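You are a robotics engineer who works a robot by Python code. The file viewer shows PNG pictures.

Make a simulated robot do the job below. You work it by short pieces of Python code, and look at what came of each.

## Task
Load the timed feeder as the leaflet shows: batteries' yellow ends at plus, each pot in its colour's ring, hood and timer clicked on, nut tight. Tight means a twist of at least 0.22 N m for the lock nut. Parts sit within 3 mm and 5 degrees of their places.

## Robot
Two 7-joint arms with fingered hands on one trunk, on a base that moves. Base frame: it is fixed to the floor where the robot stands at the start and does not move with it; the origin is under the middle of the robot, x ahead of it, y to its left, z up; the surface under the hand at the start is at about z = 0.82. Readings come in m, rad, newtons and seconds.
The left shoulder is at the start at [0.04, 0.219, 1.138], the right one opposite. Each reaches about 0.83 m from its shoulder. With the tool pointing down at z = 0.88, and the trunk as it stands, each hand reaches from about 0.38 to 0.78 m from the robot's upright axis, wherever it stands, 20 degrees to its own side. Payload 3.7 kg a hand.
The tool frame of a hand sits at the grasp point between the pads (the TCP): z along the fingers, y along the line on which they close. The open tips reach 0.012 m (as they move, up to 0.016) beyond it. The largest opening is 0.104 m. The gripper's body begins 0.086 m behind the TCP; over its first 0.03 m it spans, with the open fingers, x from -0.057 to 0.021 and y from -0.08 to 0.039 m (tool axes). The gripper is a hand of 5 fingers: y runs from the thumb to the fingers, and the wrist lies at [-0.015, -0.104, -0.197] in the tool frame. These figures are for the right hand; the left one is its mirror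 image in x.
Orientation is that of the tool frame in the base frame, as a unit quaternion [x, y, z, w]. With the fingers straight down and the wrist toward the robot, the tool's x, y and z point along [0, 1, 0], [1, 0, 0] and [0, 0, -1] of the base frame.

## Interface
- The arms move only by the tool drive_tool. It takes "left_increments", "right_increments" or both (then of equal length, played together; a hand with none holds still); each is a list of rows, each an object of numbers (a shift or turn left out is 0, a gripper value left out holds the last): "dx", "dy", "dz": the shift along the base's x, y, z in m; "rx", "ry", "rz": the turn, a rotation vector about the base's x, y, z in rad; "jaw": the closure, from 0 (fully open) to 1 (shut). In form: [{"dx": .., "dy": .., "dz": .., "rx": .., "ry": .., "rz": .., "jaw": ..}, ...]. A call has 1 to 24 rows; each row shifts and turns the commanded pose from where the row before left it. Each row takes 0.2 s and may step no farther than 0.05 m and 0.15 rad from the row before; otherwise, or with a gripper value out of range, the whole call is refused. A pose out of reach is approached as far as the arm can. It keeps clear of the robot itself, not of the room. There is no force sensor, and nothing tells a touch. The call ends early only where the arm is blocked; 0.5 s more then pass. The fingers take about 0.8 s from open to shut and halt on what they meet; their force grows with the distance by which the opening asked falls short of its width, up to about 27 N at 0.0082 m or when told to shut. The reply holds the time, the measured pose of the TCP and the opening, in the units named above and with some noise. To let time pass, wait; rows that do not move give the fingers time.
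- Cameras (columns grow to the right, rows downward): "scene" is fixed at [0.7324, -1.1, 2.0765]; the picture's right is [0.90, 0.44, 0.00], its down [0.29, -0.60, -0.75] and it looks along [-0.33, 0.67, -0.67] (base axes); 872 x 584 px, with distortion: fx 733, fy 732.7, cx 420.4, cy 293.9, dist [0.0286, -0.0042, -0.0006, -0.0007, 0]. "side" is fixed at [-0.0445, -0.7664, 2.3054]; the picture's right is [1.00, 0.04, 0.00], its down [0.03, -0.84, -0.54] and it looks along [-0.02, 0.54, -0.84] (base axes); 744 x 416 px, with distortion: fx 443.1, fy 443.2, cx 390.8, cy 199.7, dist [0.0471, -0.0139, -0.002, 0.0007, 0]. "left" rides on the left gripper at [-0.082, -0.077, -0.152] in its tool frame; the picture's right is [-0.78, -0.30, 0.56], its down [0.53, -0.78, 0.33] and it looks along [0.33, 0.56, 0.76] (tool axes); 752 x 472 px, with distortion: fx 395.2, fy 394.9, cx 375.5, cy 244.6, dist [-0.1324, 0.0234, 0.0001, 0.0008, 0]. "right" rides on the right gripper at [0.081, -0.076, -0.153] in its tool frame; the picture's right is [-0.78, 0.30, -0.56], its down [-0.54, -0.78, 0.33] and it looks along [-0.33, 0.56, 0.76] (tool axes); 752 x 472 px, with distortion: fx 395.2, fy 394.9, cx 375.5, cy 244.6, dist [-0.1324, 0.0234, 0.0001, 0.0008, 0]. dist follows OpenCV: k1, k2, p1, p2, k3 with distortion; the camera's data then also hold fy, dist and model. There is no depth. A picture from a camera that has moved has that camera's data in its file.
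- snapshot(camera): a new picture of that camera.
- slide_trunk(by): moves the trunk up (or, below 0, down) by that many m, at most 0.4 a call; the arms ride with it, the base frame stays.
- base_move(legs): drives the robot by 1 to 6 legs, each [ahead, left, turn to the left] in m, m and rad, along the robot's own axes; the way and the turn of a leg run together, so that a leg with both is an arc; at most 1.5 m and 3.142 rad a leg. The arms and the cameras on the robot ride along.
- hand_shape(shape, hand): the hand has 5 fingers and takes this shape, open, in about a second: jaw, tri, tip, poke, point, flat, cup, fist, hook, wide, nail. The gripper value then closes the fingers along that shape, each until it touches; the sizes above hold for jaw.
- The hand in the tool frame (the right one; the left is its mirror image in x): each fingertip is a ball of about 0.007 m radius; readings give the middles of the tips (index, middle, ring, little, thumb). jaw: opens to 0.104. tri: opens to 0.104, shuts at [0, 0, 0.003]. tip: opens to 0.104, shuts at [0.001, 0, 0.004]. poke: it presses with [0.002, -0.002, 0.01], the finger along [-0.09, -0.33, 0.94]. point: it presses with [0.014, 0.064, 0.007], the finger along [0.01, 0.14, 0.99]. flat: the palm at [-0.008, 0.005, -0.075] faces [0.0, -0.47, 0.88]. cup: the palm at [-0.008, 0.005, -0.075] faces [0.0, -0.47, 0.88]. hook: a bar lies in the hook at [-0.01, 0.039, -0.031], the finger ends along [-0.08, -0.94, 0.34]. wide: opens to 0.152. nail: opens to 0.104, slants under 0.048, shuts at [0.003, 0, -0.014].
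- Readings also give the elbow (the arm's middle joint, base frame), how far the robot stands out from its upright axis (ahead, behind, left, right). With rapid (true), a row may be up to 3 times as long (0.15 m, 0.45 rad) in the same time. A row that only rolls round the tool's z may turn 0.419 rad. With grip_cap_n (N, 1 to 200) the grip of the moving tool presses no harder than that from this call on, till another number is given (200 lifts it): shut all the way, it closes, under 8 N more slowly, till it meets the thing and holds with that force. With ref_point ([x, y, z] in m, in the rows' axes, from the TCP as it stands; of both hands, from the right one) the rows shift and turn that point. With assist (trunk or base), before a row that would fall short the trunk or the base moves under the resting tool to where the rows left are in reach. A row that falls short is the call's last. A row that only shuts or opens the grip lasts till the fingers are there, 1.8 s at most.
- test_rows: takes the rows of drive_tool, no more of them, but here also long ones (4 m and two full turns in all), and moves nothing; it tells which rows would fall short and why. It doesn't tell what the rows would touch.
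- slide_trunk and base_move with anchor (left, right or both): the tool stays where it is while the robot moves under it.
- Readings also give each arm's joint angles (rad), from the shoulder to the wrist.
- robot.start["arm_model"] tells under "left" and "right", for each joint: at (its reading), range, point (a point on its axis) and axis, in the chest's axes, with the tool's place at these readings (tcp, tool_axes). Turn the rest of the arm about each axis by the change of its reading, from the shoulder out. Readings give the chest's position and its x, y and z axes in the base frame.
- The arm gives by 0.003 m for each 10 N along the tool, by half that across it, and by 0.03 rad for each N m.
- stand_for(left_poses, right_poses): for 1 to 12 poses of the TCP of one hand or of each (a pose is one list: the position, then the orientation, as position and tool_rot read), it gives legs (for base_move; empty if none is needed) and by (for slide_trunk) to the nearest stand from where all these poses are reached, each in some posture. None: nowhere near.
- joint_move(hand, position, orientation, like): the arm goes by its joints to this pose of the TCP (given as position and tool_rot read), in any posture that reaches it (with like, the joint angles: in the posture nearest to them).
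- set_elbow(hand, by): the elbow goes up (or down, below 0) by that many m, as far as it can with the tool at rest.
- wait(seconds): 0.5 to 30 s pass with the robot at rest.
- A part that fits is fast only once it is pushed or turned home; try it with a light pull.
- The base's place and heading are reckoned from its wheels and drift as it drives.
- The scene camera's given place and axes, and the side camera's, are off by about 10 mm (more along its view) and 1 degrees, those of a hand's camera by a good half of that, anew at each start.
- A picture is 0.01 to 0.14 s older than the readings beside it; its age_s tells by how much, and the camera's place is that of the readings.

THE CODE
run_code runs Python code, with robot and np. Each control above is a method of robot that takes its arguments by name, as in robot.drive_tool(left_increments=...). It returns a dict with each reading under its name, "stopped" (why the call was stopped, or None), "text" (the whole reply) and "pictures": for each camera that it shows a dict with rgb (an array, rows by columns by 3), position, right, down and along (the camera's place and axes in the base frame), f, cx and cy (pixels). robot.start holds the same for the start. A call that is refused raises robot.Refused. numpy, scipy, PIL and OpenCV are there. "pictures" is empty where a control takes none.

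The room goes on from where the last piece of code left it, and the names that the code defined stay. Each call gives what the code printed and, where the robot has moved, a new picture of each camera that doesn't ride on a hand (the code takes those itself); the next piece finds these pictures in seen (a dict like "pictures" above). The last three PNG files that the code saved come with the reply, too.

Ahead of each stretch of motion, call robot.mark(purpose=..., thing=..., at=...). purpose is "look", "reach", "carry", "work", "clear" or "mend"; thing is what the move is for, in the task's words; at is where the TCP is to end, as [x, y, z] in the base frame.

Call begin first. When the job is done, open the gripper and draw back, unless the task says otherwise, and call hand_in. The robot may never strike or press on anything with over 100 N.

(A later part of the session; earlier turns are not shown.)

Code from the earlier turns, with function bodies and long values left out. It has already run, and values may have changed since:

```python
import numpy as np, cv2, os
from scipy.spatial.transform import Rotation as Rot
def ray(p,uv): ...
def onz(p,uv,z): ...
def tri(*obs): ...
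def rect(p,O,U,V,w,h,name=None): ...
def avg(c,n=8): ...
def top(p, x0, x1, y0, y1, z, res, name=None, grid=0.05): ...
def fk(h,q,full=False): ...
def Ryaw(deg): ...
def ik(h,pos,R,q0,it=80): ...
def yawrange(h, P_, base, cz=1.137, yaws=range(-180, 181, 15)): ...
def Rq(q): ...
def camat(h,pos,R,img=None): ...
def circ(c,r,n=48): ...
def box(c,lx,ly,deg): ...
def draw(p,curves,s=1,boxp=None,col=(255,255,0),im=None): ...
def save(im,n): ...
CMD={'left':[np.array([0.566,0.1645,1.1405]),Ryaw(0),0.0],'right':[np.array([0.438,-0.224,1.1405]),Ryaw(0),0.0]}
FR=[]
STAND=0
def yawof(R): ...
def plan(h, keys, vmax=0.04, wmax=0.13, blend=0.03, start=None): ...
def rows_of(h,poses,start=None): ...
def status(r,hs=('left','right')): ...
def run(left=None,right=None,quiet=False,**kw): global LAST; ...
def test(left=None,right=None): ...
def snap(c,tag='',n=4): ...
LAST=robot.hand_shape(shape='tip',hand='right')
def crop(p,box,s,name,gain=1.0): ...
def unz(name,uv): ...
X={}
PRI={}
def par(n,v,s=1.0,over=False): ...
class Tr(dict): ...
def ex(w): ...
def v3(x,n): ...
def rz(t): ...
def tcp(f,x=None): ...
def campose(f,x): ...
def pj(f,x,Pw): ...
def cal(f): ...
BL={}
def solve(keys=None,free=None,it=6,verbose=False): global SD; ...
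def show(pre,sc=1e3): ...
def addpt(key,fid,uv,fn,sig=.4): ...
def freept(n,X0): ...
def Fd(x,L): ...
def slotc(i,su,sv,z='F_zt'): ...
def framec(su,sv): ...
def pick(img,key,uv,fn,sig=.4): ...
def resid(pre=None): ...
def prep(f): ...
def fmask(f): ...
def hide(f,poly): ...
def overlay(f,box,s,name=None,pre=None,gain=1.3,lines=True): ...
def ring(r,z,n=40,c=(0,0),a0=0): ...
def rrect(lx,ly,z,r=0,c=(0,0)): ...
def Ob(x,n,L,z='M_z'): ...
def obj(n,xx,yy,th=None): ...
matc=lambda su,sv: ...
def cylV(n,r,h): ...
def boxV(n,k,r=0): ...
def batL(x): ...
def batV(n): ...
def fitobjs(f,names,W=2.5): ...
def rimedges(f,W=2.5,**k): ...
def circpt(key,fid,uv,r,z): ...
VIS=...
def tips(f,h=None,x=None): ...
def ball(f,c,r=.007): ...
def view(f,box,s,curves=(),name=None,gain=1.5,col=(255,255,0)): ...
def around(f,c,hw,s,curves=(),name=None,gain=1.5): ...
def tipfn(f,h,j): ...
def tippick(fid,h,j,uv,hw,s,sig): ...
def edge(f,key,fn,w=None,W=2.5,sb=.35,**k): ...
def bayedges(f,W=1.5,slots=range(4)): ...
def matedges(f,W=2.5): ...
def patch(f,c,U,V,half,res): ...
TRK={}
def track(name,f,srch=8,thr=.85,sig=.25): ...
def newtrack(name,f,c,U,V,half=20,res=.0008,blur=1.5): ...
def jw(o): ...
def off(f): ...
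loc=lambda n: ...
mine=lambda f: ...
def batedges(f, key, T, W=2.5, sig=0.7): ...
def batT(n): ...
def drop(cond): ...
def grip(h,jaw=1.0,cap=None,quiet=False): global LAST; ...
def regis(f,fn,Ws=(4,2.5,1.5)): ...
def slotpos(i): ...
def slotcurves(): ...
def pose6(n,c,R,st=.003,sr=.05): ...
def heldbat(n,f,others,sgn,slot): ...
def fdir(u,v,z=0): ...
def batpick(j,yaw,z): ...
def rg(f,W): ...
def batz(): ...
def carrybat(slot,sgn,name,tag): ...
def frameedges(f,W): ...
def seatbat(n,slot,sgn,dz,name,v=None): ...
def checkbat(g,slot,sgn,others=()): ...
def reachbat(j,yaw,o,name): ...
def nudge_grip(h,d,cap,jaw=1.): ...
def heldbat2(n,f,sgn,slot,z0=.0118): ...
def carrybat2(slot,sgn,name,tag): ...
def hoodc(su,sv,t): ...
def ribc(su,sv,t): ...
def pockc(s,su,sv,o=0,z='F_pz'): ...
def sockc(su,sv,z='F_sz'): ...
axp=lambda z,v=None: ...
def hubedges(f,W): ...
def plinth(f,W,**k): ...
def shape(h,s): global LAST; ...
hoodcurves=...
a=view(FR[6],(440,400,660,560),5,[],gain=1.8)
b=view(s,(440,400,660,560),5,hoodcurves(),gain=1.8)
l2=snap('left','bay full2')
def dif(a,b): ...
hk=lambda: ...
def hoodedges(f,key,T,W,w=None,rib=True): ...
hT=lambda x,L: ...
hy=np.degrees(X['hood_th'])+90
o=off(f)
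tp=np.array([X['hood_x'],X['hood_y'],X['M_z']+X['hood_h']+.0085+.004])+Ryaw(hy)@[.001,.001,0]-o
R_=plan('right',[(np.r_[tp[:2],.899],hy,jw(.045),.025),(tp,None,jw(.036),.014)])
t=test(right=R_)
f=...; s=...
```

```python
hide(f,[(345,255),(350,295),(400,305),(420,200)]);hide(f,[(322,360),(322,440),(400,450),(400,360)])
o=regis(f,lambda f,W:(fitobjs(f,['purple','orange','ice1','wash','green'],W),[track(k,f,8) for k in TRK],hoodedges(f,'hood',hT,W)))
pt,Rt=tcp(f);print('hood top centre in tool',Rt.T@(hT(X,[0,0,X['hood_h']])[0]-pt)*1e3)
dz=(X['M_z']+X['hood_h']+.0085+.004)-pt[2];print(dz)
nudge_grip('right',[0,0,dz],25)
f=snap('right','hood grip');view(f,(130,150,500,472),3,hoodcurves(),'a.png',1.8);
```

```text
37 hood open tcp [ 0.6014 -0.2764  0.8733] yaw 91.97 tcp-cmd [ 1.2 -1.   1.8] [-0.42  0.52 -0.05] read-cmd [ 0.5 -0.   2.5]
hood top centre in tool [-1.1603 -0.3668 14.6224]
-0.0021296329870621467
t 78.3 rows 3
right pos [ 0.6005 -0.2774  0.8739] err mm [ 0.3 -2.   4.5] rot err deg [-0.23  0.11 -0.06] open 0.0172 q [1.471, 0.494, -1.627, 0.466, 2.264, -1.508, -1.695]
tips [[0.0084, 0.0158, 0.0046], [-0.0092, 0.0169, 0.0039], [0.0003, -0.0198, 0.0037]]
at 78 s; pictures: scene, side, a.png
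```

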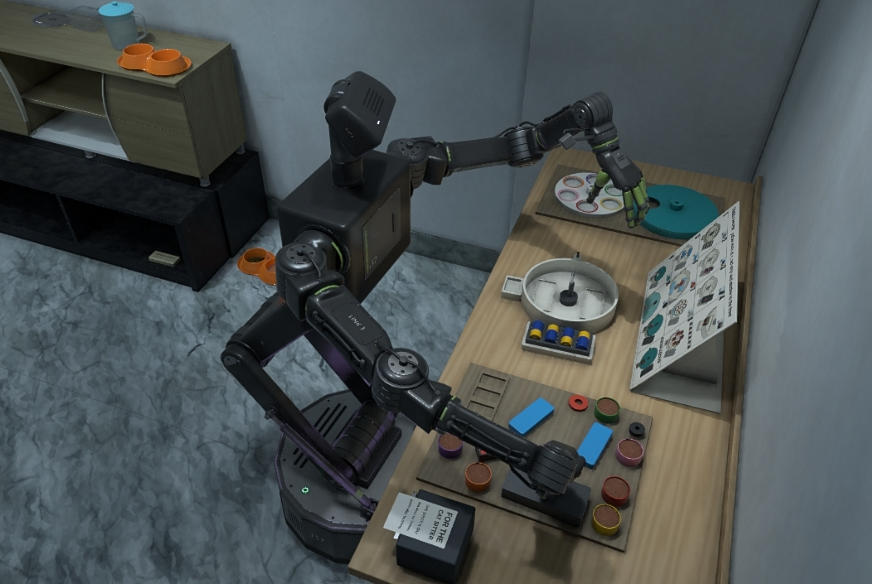

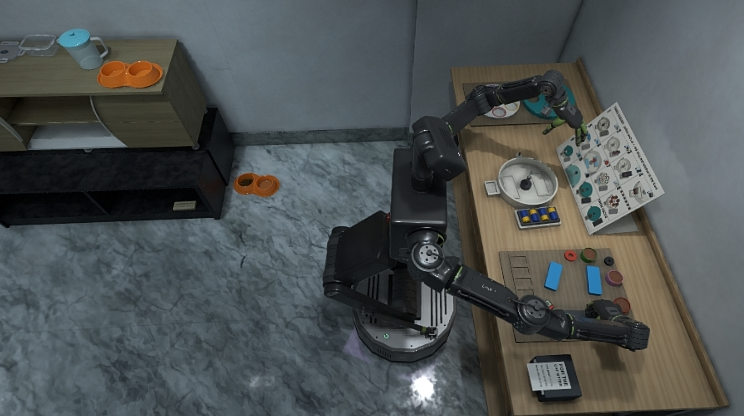

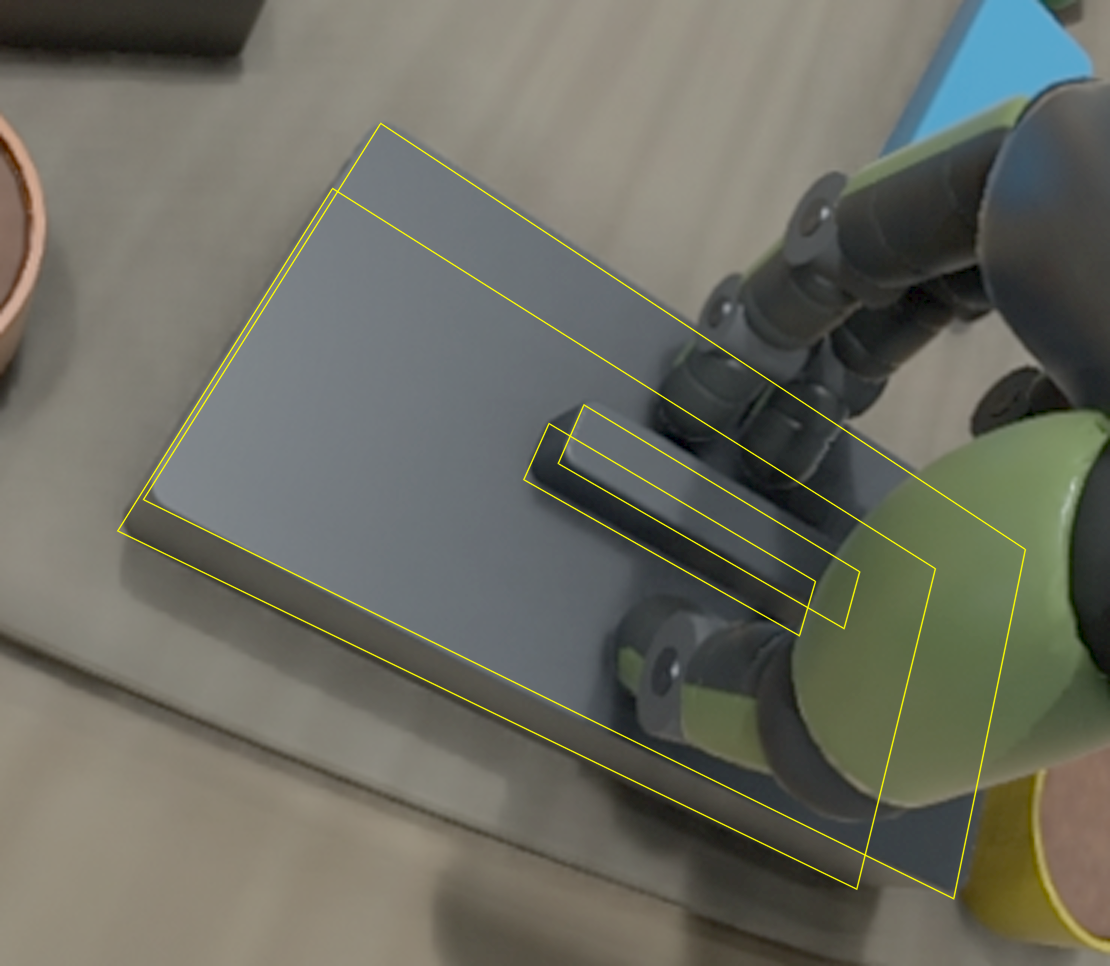

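```python
print(LAST['text'])
hide(f,[(345,255),(345,295),(400,315),(420,200)]);hide(f,[(322,345),(322,440),(400,450),(400,345)])
o=regis(f,lambda f,W:(fitobjs(f,['purple','orange','ice1','wash','green'],W),[track(k,f,8) for k in TRK]))
pt,Rt=tcp(f);print('hood top centre in tool',Rt.T@(hT(X,[0,0,X['hood_h']])[0]-pt)*1e3)
f2=snap('right','hood grip2',8);T=tips(f);print(T)
f['rgb']=f2['rgb']
a=view(f,(300,230,430,400),6,[ball(f,T[j]) for j in(0,1,4)],None,2.4);b=view(FR[37],(300,230,430,400),6,[ball(FR[37],tips(FR[37])[j]) for j in(0,1,4)],None,2.4);save(np.hstack([a,b]),'a.png')
s=snap('side','hood grip',8);around(s,pt,30,12,[],'b.png',1.8);
```

```text
t: 78.3
left_position: [0.5195, 0.2922, 1.1118]
left_tool_rot: [0.83, 0.558, 0.002, 0.001]
left_opening: 0.1034
left_shape: jaw
left_fingertips: [[-0.0053, 0.0581, 0.0032], [0.0114, 0.0587, 0.0041], [0.0283, 0.0593, 0.0006], [0.0433, 0.0568, -0.0186], [-0.0006, -0.059, 0.0019]]
left_joint angles: [1.361, 0.902, -0.649, 1.662, 1.312, -1.696, 0.199]
left_elbow: [0.2442, 0.4613, 1.1108]
right_position: [0.6005, -0.2774, 0.8739]
right_tool_rot: [-0.017, 1.0, -0.002, -0.001]
right_opening: 0.0172
right_shape: tri
right_fingertips: [[0.0084, 0.0158, 0.0046], [-0.0092, 0.0169, 0.0039], [-0.0252, -0.0069, -0.055], [-0.0357, -0.0084, -0.0625], [0.0003, -0.0198, 0.0037]]
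right_joint angles: [1.471, 0.494, -1.627, 0.466, 2.264, -1.508, -1.695]
right_elbow: [0.3251, -0.3543, 1.1088]
right joints allow a turn about the tool's z of: [1.047, 0.0]
trunk travel left (down, up): [-0.375, 0.096]
robot x, y, heading: [-0.0005, 0.0018, -0.001]
stands out: [0.662, 0.359, 0.539, 0.433]
chest position: [0.0018, 0.0, 1.1386]
chest axes: [[1.0, -0.0002, -0.0022], [0.0002, 1.0, -0.0003], [0.0022, 0.0003, 1.0]]
39 hood grip tcp [ 0.6013 -0.2773  0.874 ] yaw 91.88 tcp-cmd [ 1.1 -1.9  4.6] [-0.56  0.4  -0.13] read-cmd [ 0.3 -2.   4.5]
hood top centre in tool [-1.3034  0.5886 15.3253]
[[ 0.5923 -0.2618  0.8694]
 [ 0.6099 -0.2601  0.8699]
 [ 0.6271 -0.2828  0.9289]
 [ 0.6377 -0.2839  0.9364]
 [ 0.6016 -0.2971  0.8705]]
at 78 s; pictures: a.png, b.png
```

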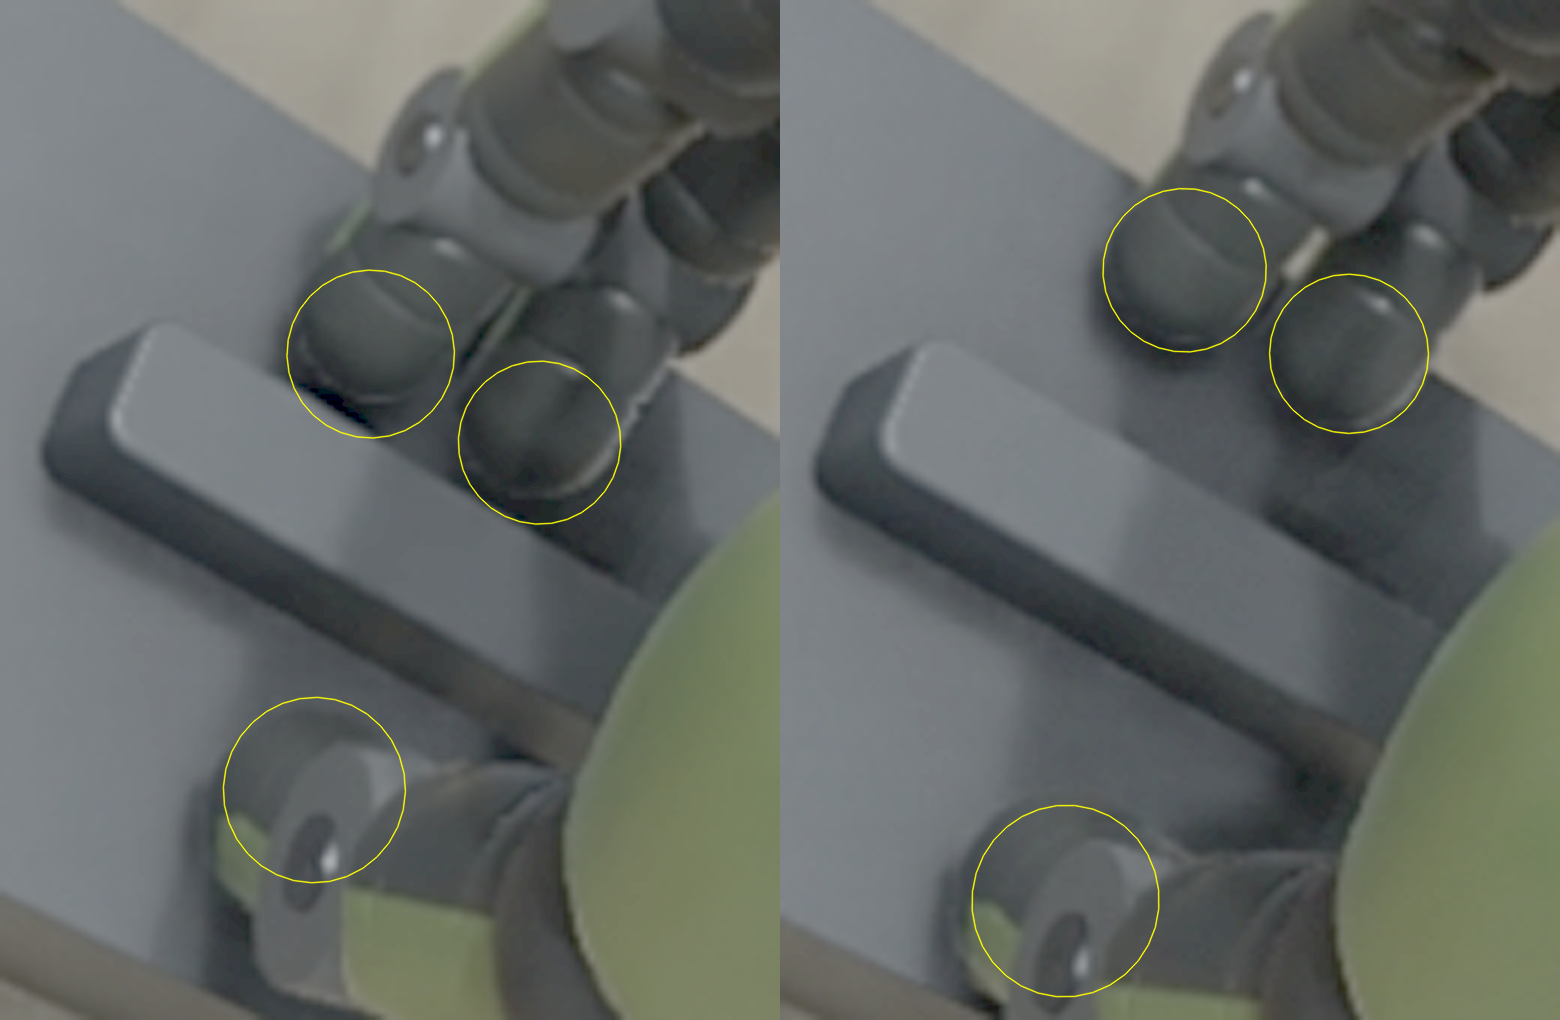

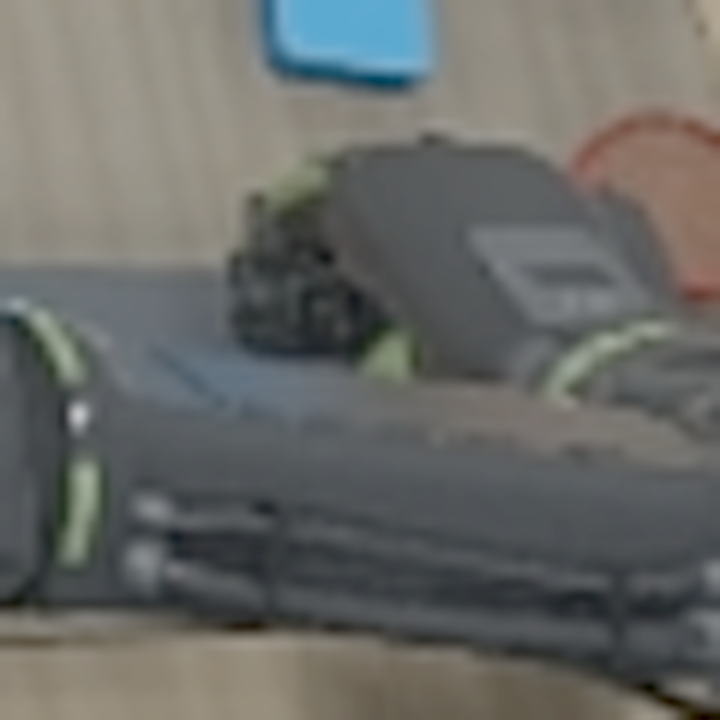

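```python
robot.mark(purpose='mend',thing='hood',at=[.6013,-.2765,.874])
p0,R,j=CMD['right']
run(right=[(p0+[0,.0005,.003],R,1.),(p0+[0,.0005,.003],R,1.),(p0+[0,.0005,.003],R,1.)]);print(LAST['right_fingertips'])
f=snap('right','hood grip3');f['mask']=FR[39]['mask']
o=regis(f,lambda f,W:(fitobjs(f,['purple','orange','ice1','wash','green'],W),[track(k,f,8) for k in TRK]))
view(f,(280,220,440,400),6,[ball(f,tips(f)[j]) for j in(0,1,4)]+hoodcurves(),'a.png',2.4);
```

```text
t 79.6 rows 3
right pos [ 0.6008 -0.2771  0.8734] err mm [ 0.6 -2.2  1. ] rot err deg [-0.23  0.23  0.05] open 0.0088 q [1.47, 0.494, -1.625, 0.468, 2.264, -1.508, -1.693]
[[0.0079, 0.0122, 0.0036], [-0.0087, 0.0126, 0.0029], [-0.0255, -0.0064, -0.0601], [-0.0357, -0.0071, -0.0663], [0.0003, -0.0093, 0.002]]
42 hood grip3 tcp [ 0.6016 -0.2765  0.8734] yaw 91.94 tcp-cmd [ 1.4 -1.7  0.9] [-0.49  0.51 -0.08] read-cmd [ 0.6 -2.2  1. ]
at 80 s; pictures: scene, side, a.png
```

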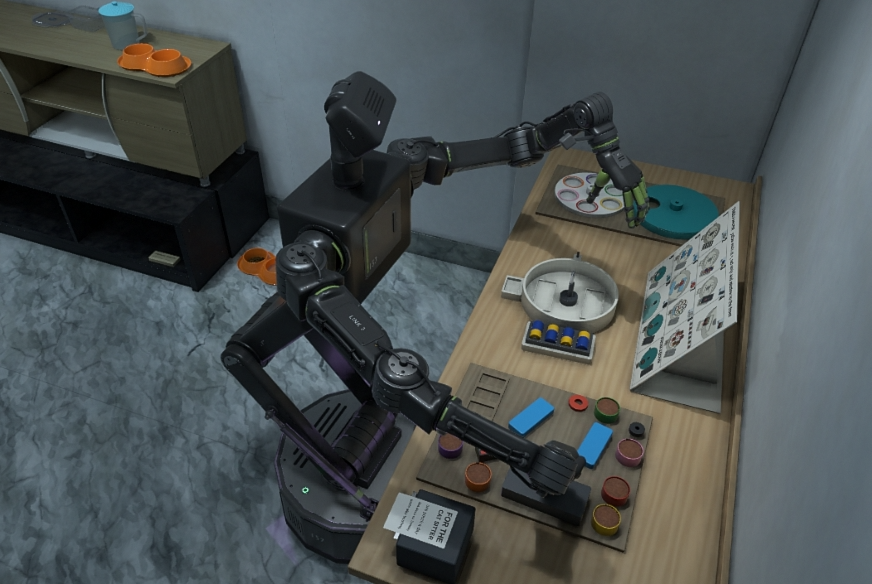

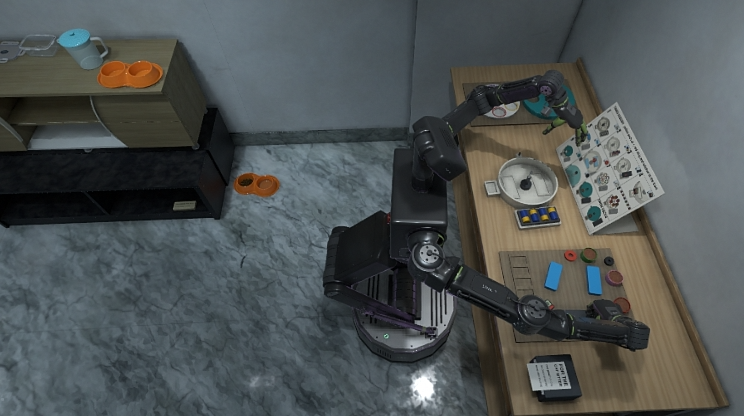

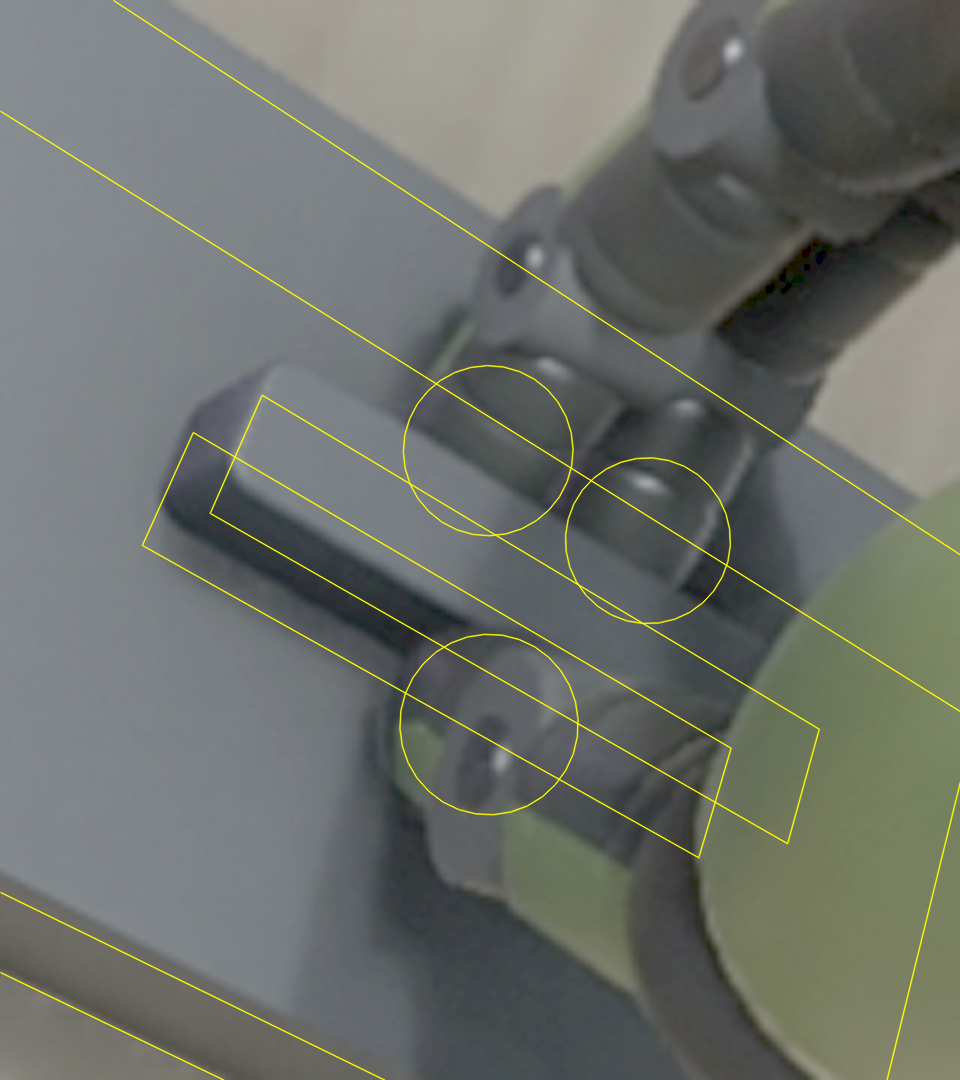

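```python
s=snap('scene','hood grip3',8)
hide(s,[(480,400),(590,400),(585,480),(570,500),(530,500),(500,470),(480,450)])
def heldhood(n,frames,c,R,Ws=(6,4,2.5,1.5)):
    T=pose6(n,c,R,.004,.03)
    for W in Ws:
        for g in frames: hoodedges(g,n,T,min(W,2.5) if g['cam']=='scene' else W)
        solve([k for k in BL if k[1].startswith(n)],lambda k:k.startswith(n),4)
    show(n);return T
T=heldhood('Hh',[f,s],hT(X,[0,0,0])[0]+[0,.002,0],rz(X['hood_th']))
pt,Rt=tcp(f);print('bottom centre in tool',Rt.T@(T(X,[0,0,0])[0]-pt)*1e3, X['M_z'])
a=overlay(f,(150,170,480,460),3,pre='Hh',gain=2);save(a,'a.png');overlay(s,(490,450,600,535),8,'b.png',pre='Hh',gain=2);
```

```text
Hh_p0=601.18±0.90  Hh_r0=-1.21±0.49  Hh_p1=-275.88±0.34  Hh_r1=0.25±0.49  Hh_p2=833.88±0.70  Hh_r2=-0.05±0.15
bottom centre in tool [ 0.0287  1.0031 39.4913] 0.8308541808850687
at 80 s; pictures: a.png, b.png
```

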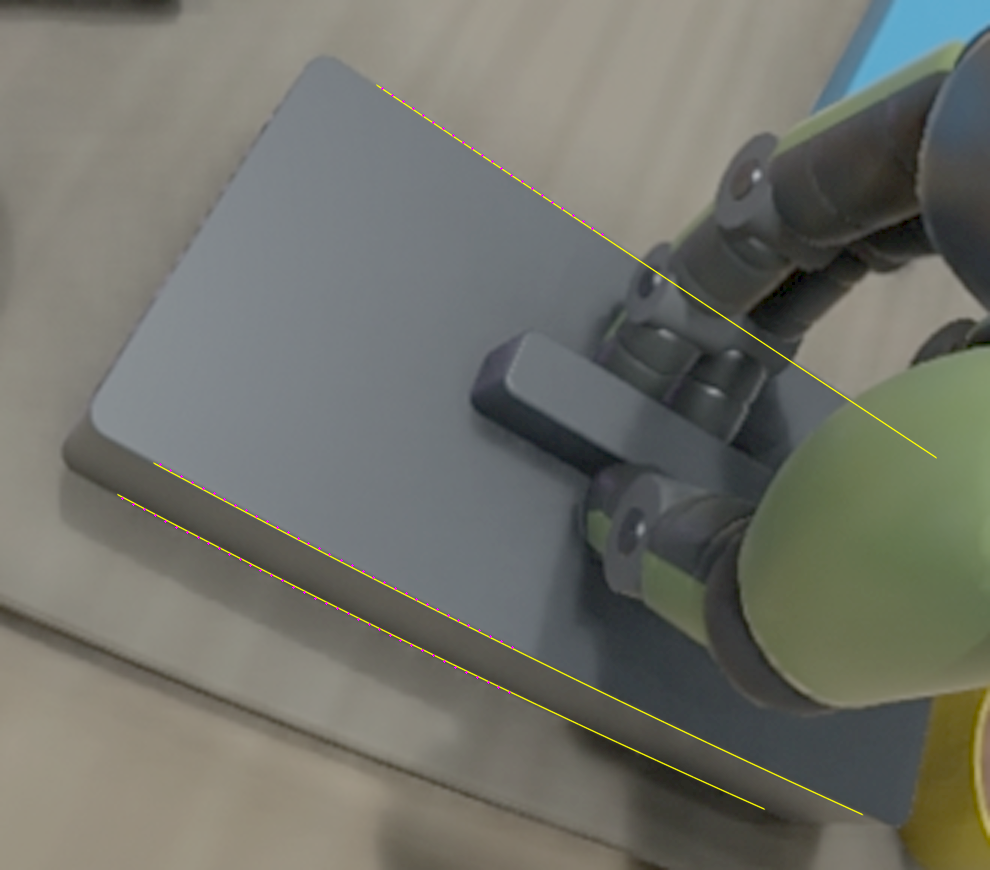

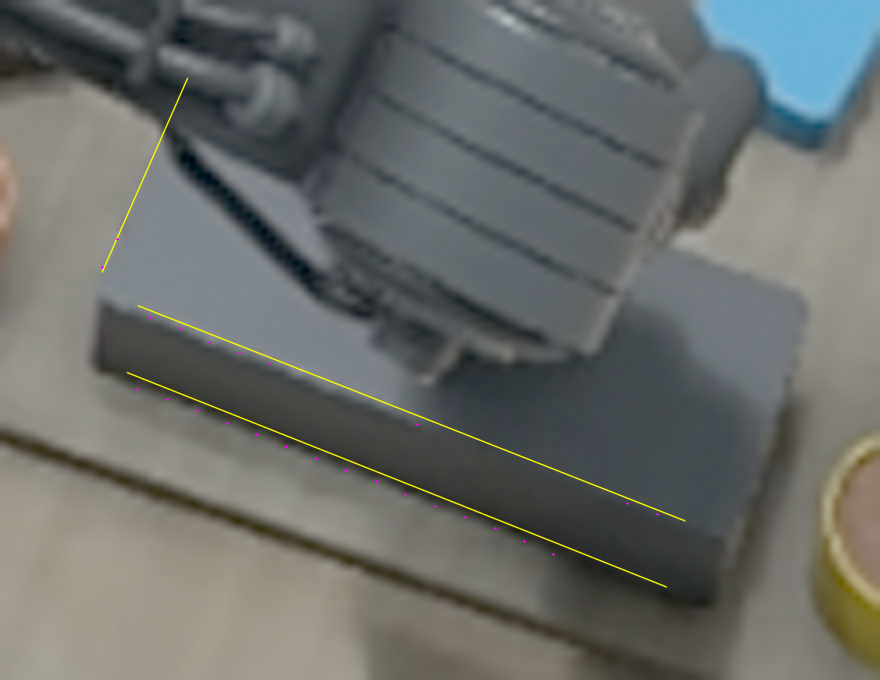

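```python
FY=np.degrees(X['F_th']);R=Ryaw(FY+90);bayc=Fd(X,[0,X['F_bv'],X['F_zf']])[0]
tp=bayc+[0,0,.032]-R@[0,.0013,.041]-np.array([.0005,-.0005,.001])
p0=CMD['right'][0]
robot.mark(purpose='carry',thing='hood',at=[float(v) for v in tp-[0,0,.032]])
run(right=plan('right',[(p0+[-.003,.003,.06],None,None,.025),(tp+[0,0,.02],R,None,.035),(tp,None,None,.015)]))
f=snap('right','hood over');l=snap('left','hood over');s=snap('scene','hood over',6);print(LAST['right_fingertips'])
hide(f,[(345,255),(345,295),(400,315),(420,200)]);hide(f,[(335,320),(335,440),(400,450),(400,320)])
pt,Rt=tcp(f);T0=lambda x,L:np.atleast_2d(L)@rz(X['F_th']).T+pt+Rt@[0,.0013,.041]
view(f,(0,0,752,472),2,hoodcurves(T0),'a.png');view(l,(520,150,752,350),5,hoodcurves(T0),'b.png');
```

```text
t 83.7 rows 18
right pos [0.4909 0.1272 0.9124] err mm [-0.7  0.9  0.9] rot err deg [ 0.09  0.24 -0.19] open 0.0089 q [1.62, 0.052, -1.754, 1.105, 2.19, -0.967, -0.888]
[[0.0079, 0.0122, 0.0036], [-0.0104, 0.0127, 0.0035], [-0.0248, -0.0044, -0.066], [-0.0361, -0.0062, -0.0706], [-0.0012, -0.0088, 0.0021]]
at 84 s; pictures: scene, side, a.png, b.png
```

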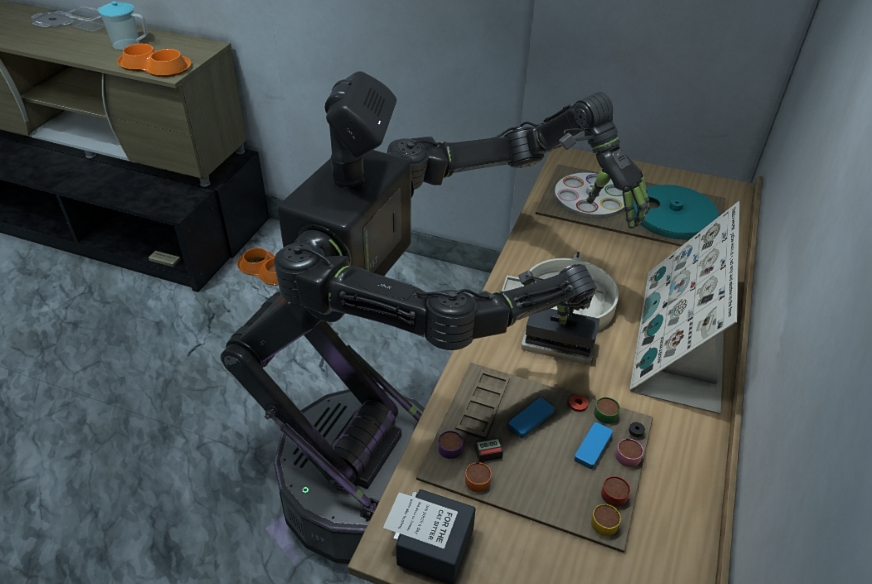

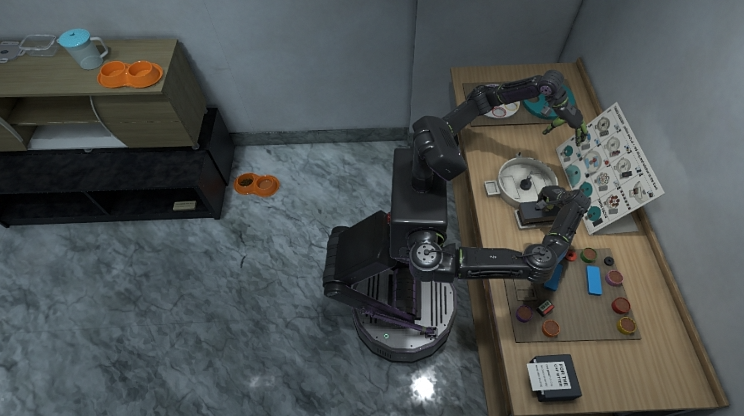

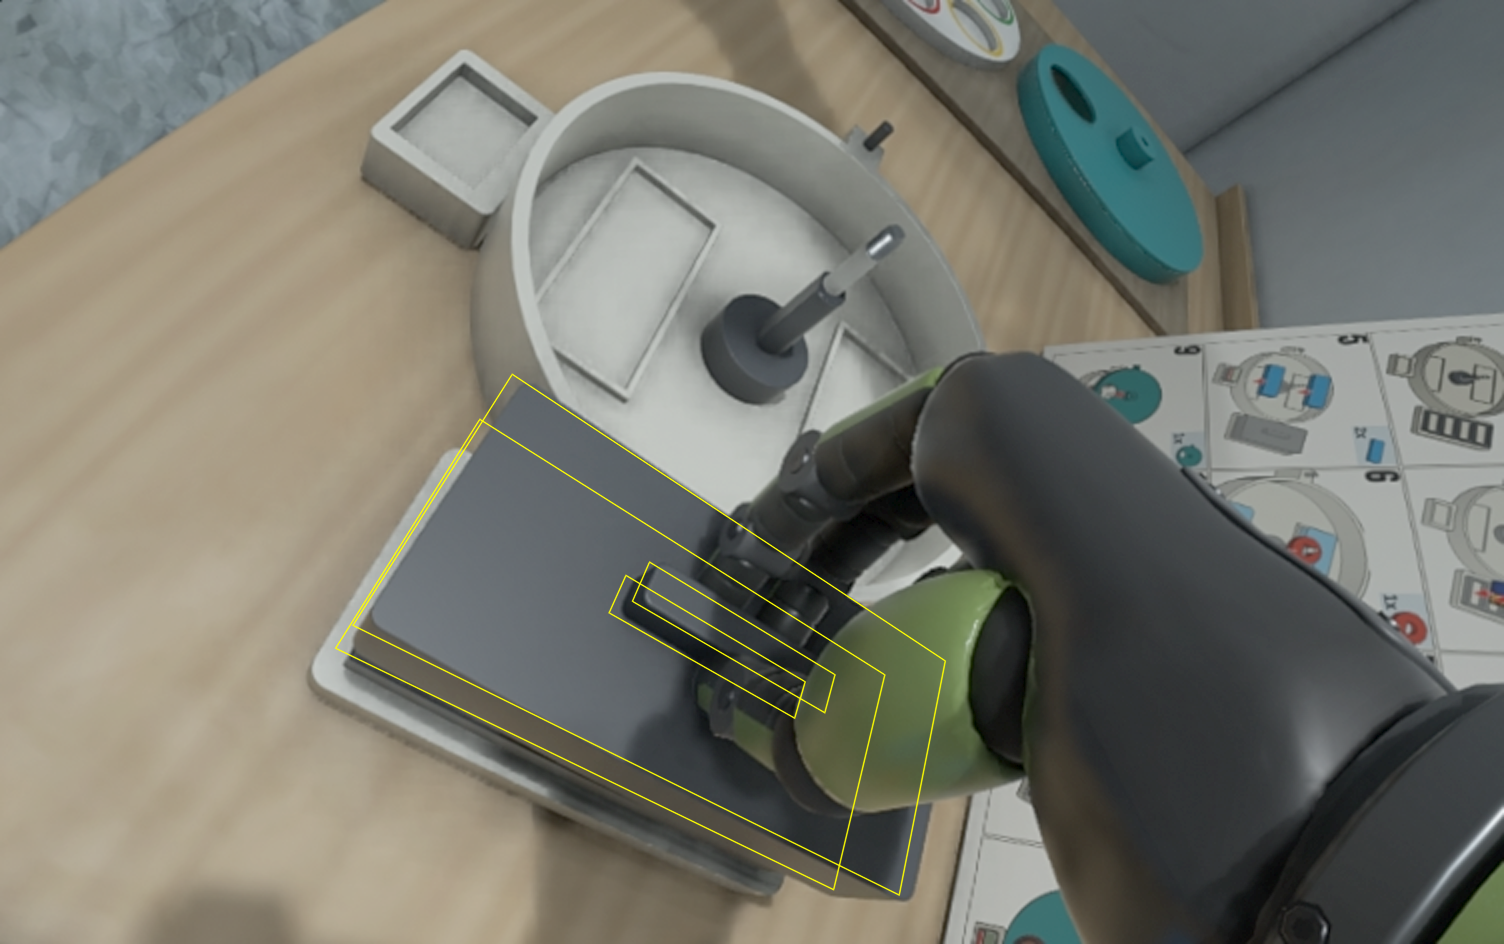

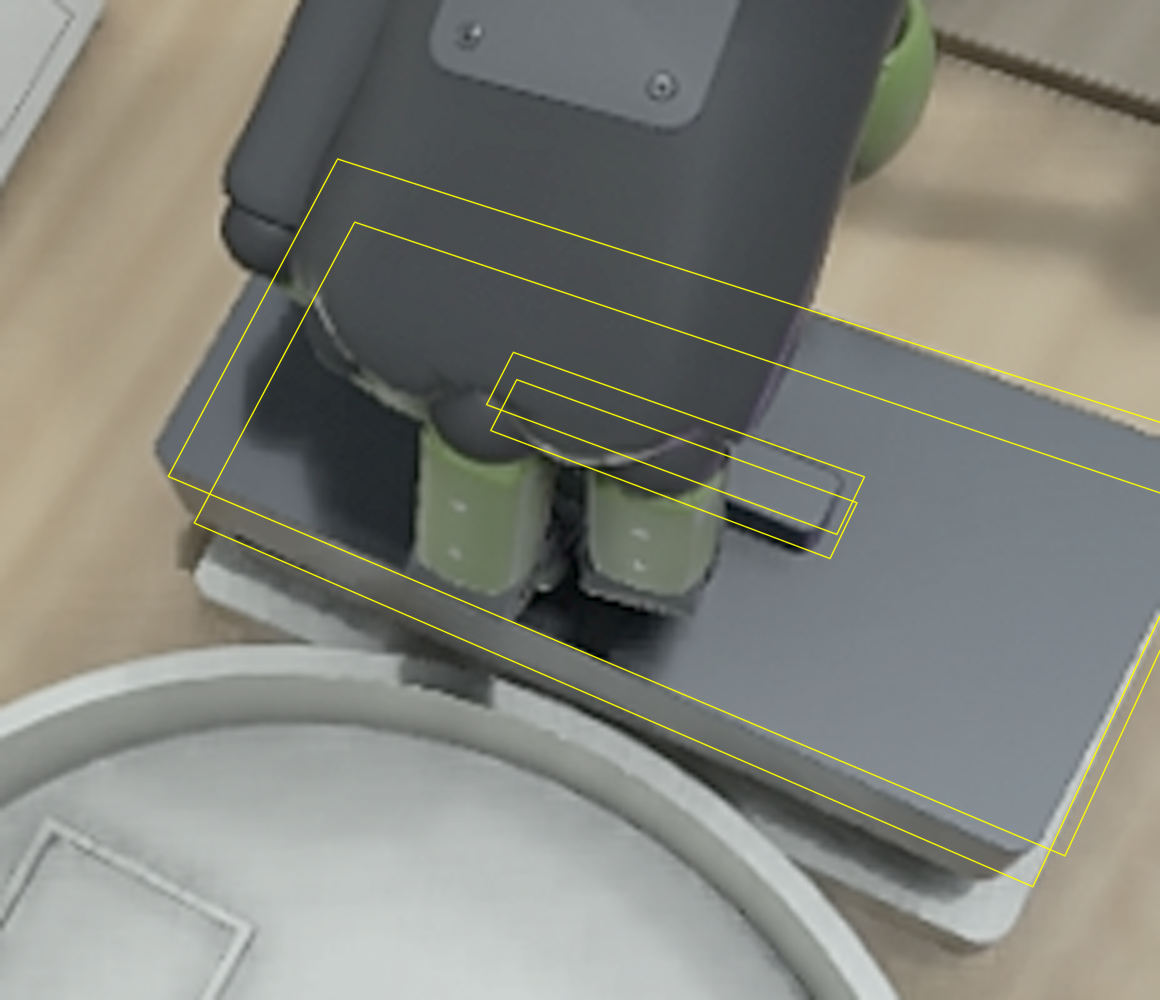

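```python
def rectedges(f,key,cfn,W,floor=None,thr=.2,frac=.12,minG=4,silh=None):
    # inner top edges of a recess with light top and darker walls
    cs=[(1,1),(-1,1),(-1,-1),(1,-1)]
    for k in range(4):
        a,b=cs[k],cs[(k+1)%4]
        def mk(c,fr,a=a,b=b): return lambda x:np.vstack([c(*a)(x)*(1-fr)+c(*b)(x)*fr,c(*a)(x)*fr+c(*b)(x)*(1-fr)])
        V=mk(cfn,frac)(X);t=V[1]-V[0];nin=np.array([-t[1],t[0],0]);nin/=np.linalg.norm(nin);d=campose(f,X)[1]-V.mean(0);vis=d@nin/d[2]
        if vis>thr:
            edge(f,f'{key}{k}',mk(cfn,frac),(-1,-1,-1),W,sb=.3,minG=minG)
            if floor: edge(f,f'{key}f{k}',mk(floor,.3),(1,1,1),W,sb=.3,minG=minG)
def sockedges(f,W): rectedges(f,'sock',sockc,W,lambda a,b:sockc(a,b,'F_szf'),.15)
def pockedges(f,W,ss=(-1,1)):
    for s_ in ss: rectedges(f,f'pock{s_}',lambda a,b:pockc(s_,a,b),W,None,.4)
def feeder(f,W):
    rimedges(f,W);hubedges(f,W);sockedges(f,min(W,3));pockedges(f,min(W,2.5))
    for k in TRK: track(k,f,8)
f['keepmask']=fmask(f).copy();l['keepmask']=fmask(l).copy()
hide(f,[(255,180),(160,330),(450,460),(480,320)]);hide(l,[(545,240),(600,150),(752,150),(752,320),(720,330)])
regis(f,feeder);regis(l,feeder)
f['mask']=f['keepmask'];l['mask']=l['keepmask'];hide(l,[(560,150),(710,150),(665,245),(662,277),(600,275),(560,205)])
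hide(s,[(500,260),(600,260),(600,300),(575,327),(550,327),(545,312),(500,312)])
def hoodedges2(f,key,T,W):
    hoodedges(f,key,T,W)
    cs=[(1,1),(-1,1),(-1,-1),(1,-1)]
    for k in range(4):
        a,b=np.array(cs[k]),np.array(cs[(k+1)%4])
        fn=(lambda a,b:lambda x:T(x,np.c_[np.linspace(a*.93+b*.07,a*.07+b*.93,6)*[x['hood_l']/2,x['hood_w']/2],np.full(6,x['hood_h']*.7)]))(a,b)
        V=fn(X);t=V[-1]-V[0];nin=np.array([-t[1],t[0],0]);nin/=np.linalg.norm(nin);d=campose(f,X)[1]-V.mean(0);vis=d@nin/d[2]
        if -.15<=vis<=.02: edge(f,f'{key}s{k}',fn,(-1,-1,-1),W,step=4,sb=.5,minG=8)
def heldhood(n,frames,c,R,Ws=(5,4,2.5,1.5)):
    T=pose6(n,c,R,.004,.03)
    for W in Ws:
        for g in frames: hoodedges2(g,n,T,min(W,2.5) if g['cam']=='scene' else W)
        solve([k for k in BL if k[1].startswith(n)],lambda k:k.startswith(n),4)
    show(n);c=v3(X,n+'_p');Rf=rz(X['F_th'])
    print('bottom-bay (u,v,z)',Rf.T@(c-Fd(X,[0,X['F_bv'],X['F_zf']])[0])*1e3,'rot in feeder deg',np.degrees(Rot.from_matrix(Rf.T@ex(v3(X,n+'_r'))@R).as_rotvec()))
    return T
pt,Rt=tcp(f);T=heldhood('Hi',[f,l],pt+Rt@[-.004,.0013,.041],rz(X['F_th']))
print('in tool',Rt.T@(v3(X,'Hi_p')-pt)*1e3)
overlay(f,(140,170,480,460),3,'a.png',pre='Hi',gain=2);overlay(l,(530,170,752,350),5,'b.png',pre='Hi');view(s,(510,295,615,370),10,hoodcurves(T),'c.png',2);
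```

```text
44 hood over tcp [0.491  0.1268 0.9123] yaw 99.57 tcp-cmd [-0.6  0.4  0.7] [-0.01  0.1  -0.26] read-cmd [-0.7  0.9  0.9]
45 hood over tcp [0.5201 0.2932 1.1121] yaw -22.14 tcp-cmd [0.1 3.2 2.1] [-0.14 -0.05 -0.14] read-cmd [0.2 3.2 2.6]
Hi_p0=493.91±0.17  Hi_r0=-0.47±0.48  Hi_p1=128.42±0.24  Hi_r1=-1.73±0.27  Hi_p2=872.41±0.36  Hi_r2=-1.70±0.08
bottom-bay (u,v,z) [ 2.2672  0.9635 32.8728] rot in feeder deg [-0.7618 -1.6227 -1.698 ]
in tool [-3.2219  1.1561 39.8631]
at 84 s; pictures: a.png, b.png, c.png
```

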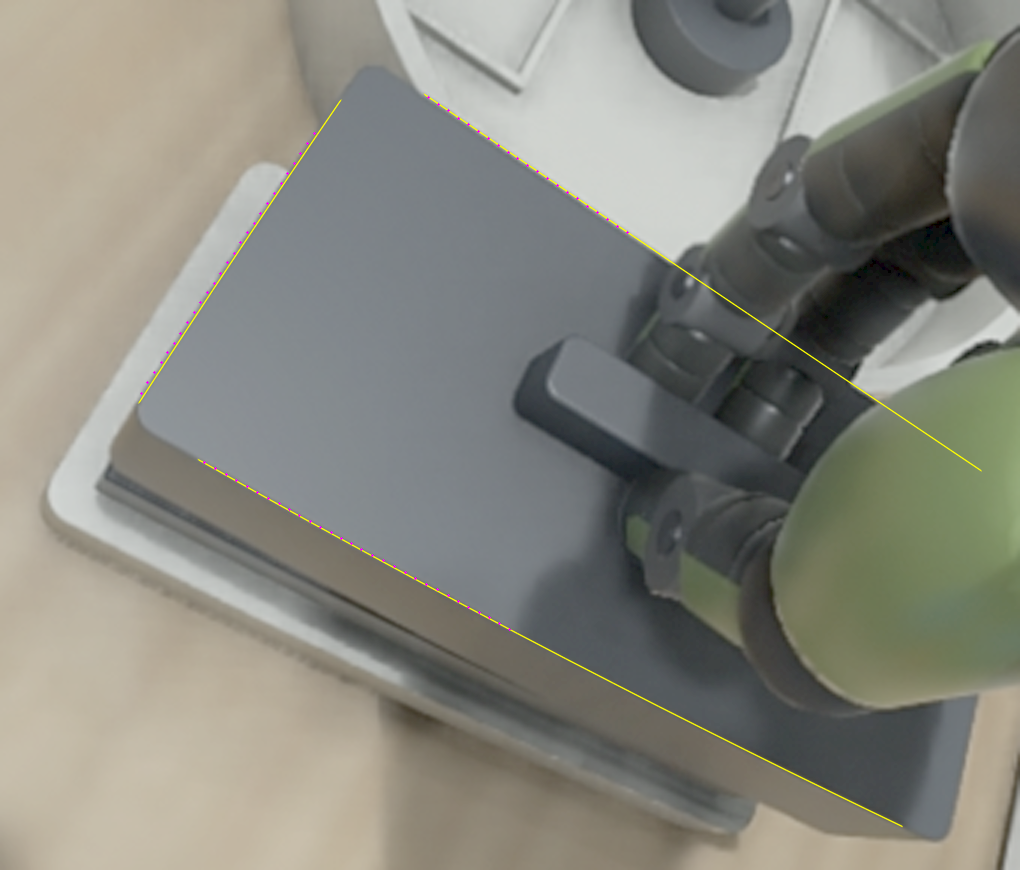

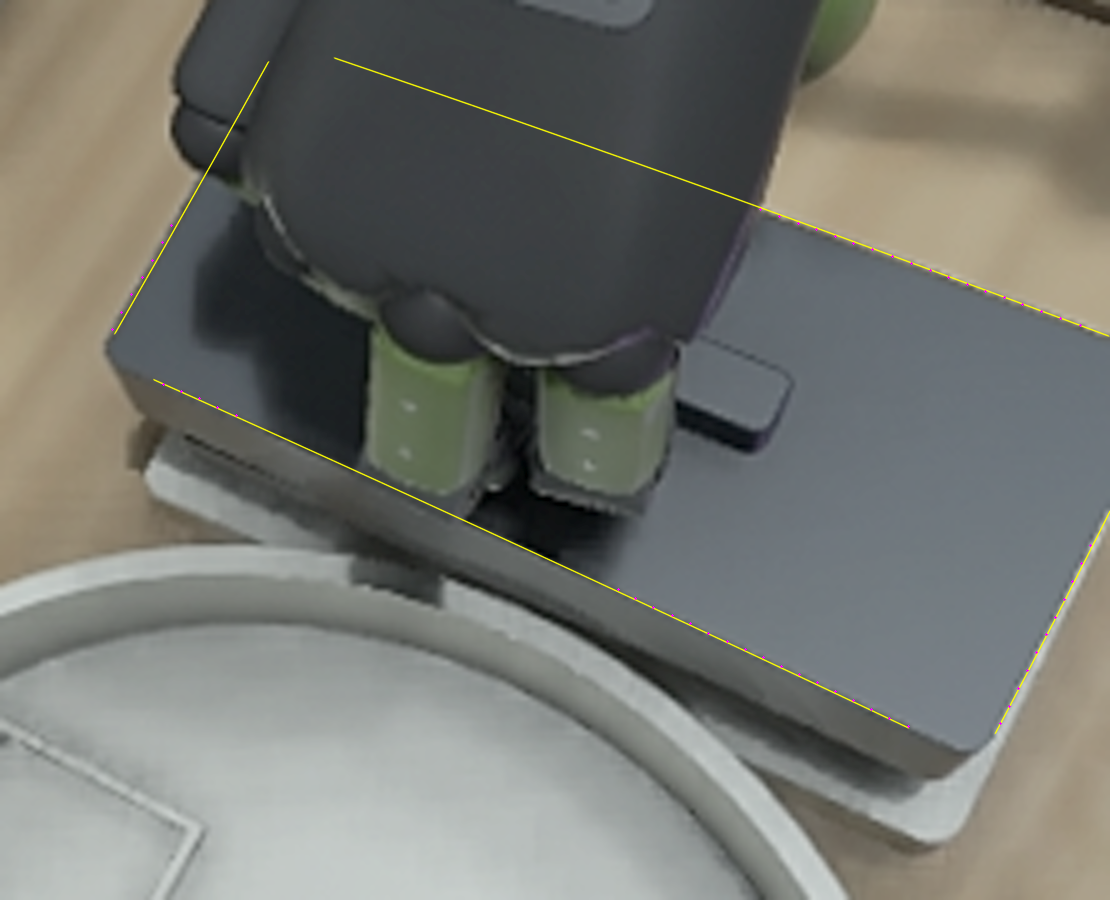

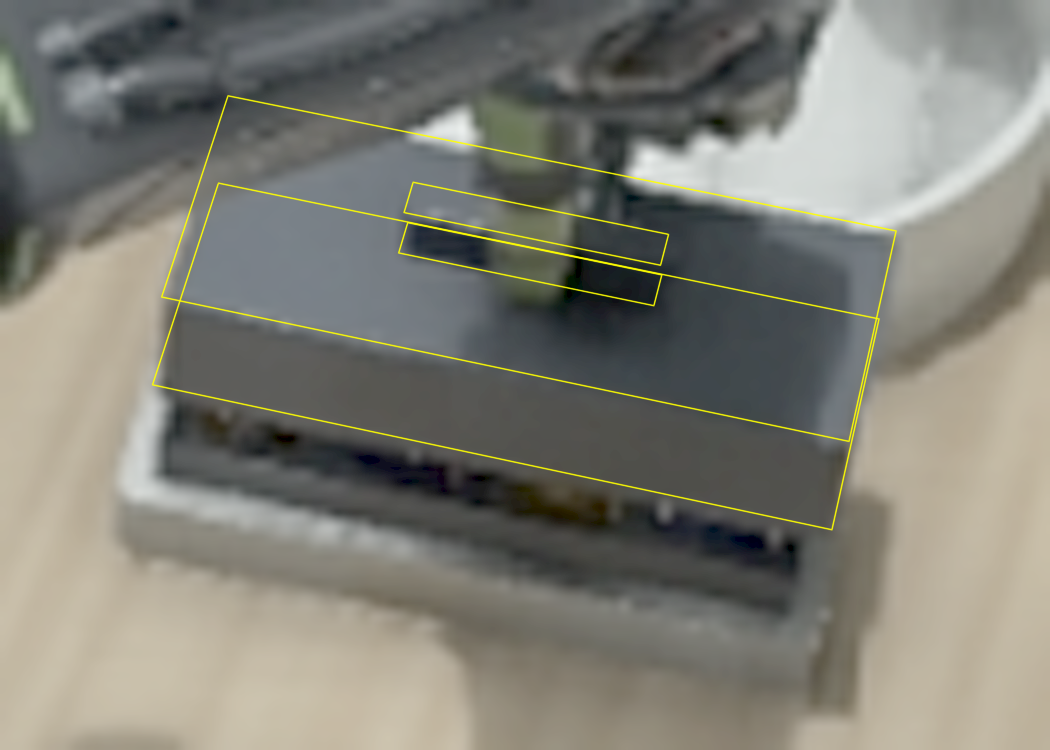

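```python
def corr(h,c,Rerr,target,k=1.):
    # the command that takes a held point c (turned by Rerr in the world) to target, unturned
    p0,R,j=CMD[h];s=v3(X,f's{STAND}_');Rs=rz(s[2]);pw=Rs@p0+[s[0],s[1],0]
    D=ex(-k*Rot.from_matrix(Rerr).as_rotvec());pn=target+D@(pw-c)
    return Rs.T@(pn-[s[0],s[1],0]),Rs.T@D@Rs@R
p1,R1=corr('right',v3(X,'Hi_p'),ex(v3(X,'Hi_r')),bayc+[0,0,.016])
run(right=plan('right',[(p1+[0,0,.012],R1,None,.004),(p1,None,None,.006)]))
def hoodlook(tag,n,guess):
    f=snap('right',tag);l=snap('left',tag)
    hide(f,[(345,255),(345,295),(400,315),(420,200)]);hide(f,[(335,320),(335,440),(400,450),(400,320)])
    f['keepmask']=fmask(f).copy();l['keepmask']=fmask(l).copy()
    hide(f,[(255,180),(160,330),(450,460),(480,320)]);hide(l,[(545,240),(600,150),(752,150),(752,320),(720,330)])
    regis(f,feeder);regis(l,feeder)
    f['mask']=f['keepmask'];l['mask']=l['keepmask'];hide(l,[(560,150),(715,150),(668,250),(665,283),(600,280),(565,210)])
    T=heldhood(n,[f,l],guess,rz(X['F_th']));pt,Rt=tcp(f);print('in tool',Rt.T@(v3(X,n+'_p')-pt)*1e3)
    overlay(f,(140,170,480,460),3,'a.png',pre=n,gain=2);overlay(l,(530,170,752,350),5,'b.png',pre=n)
    return f,l,T
f,l,T=hoodlook('hood low','Hj',bayc+[0,0,.016])
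```

```text
t 84.9 rows 5
right pos [0.4905 0.1244 0.8966] err mm [-0.2 -0.2  1.9] rot err deg [-0.05  0.03 -0.05] open 0.008 q [1.569, 0.044, -1.735, 1.058, 2.199, -1.004, -0.955]
47 hood low tcp [0.4899 0.1241 0.8964] yaw 101.43 tcp-cmd [-0.9 -0.5  1.7] [-0.12 -0.04 -0.08] read-cmd [-0.2 -0.2  1.9]
48 hood low tcp [0.52   0.2934 1.1121] yaw -22.12 tcp-cmd [0.  3.4 2.1] [-0.15 -0.05 -0.12] read-cmd [0.1 3.1 2.7]
Hj_p0=491.67±0.18  Hj_r0=-0.08±0.44  Hj_p1=125.43±0.19  Hj_r1=-0.35±0.28  Hj_p2=856.98±0.36  Hj_r2=4.45±0.07
bottom-bay (u,v,z) [-0.4479 -1.6053 17.4402] rot in feeder deg [-0.1351 -0.3363  4.4454]
in tool [-3.1147  0.4655 39.3598]
at 85 s; pictures: scene, side, a.png, b.png
```

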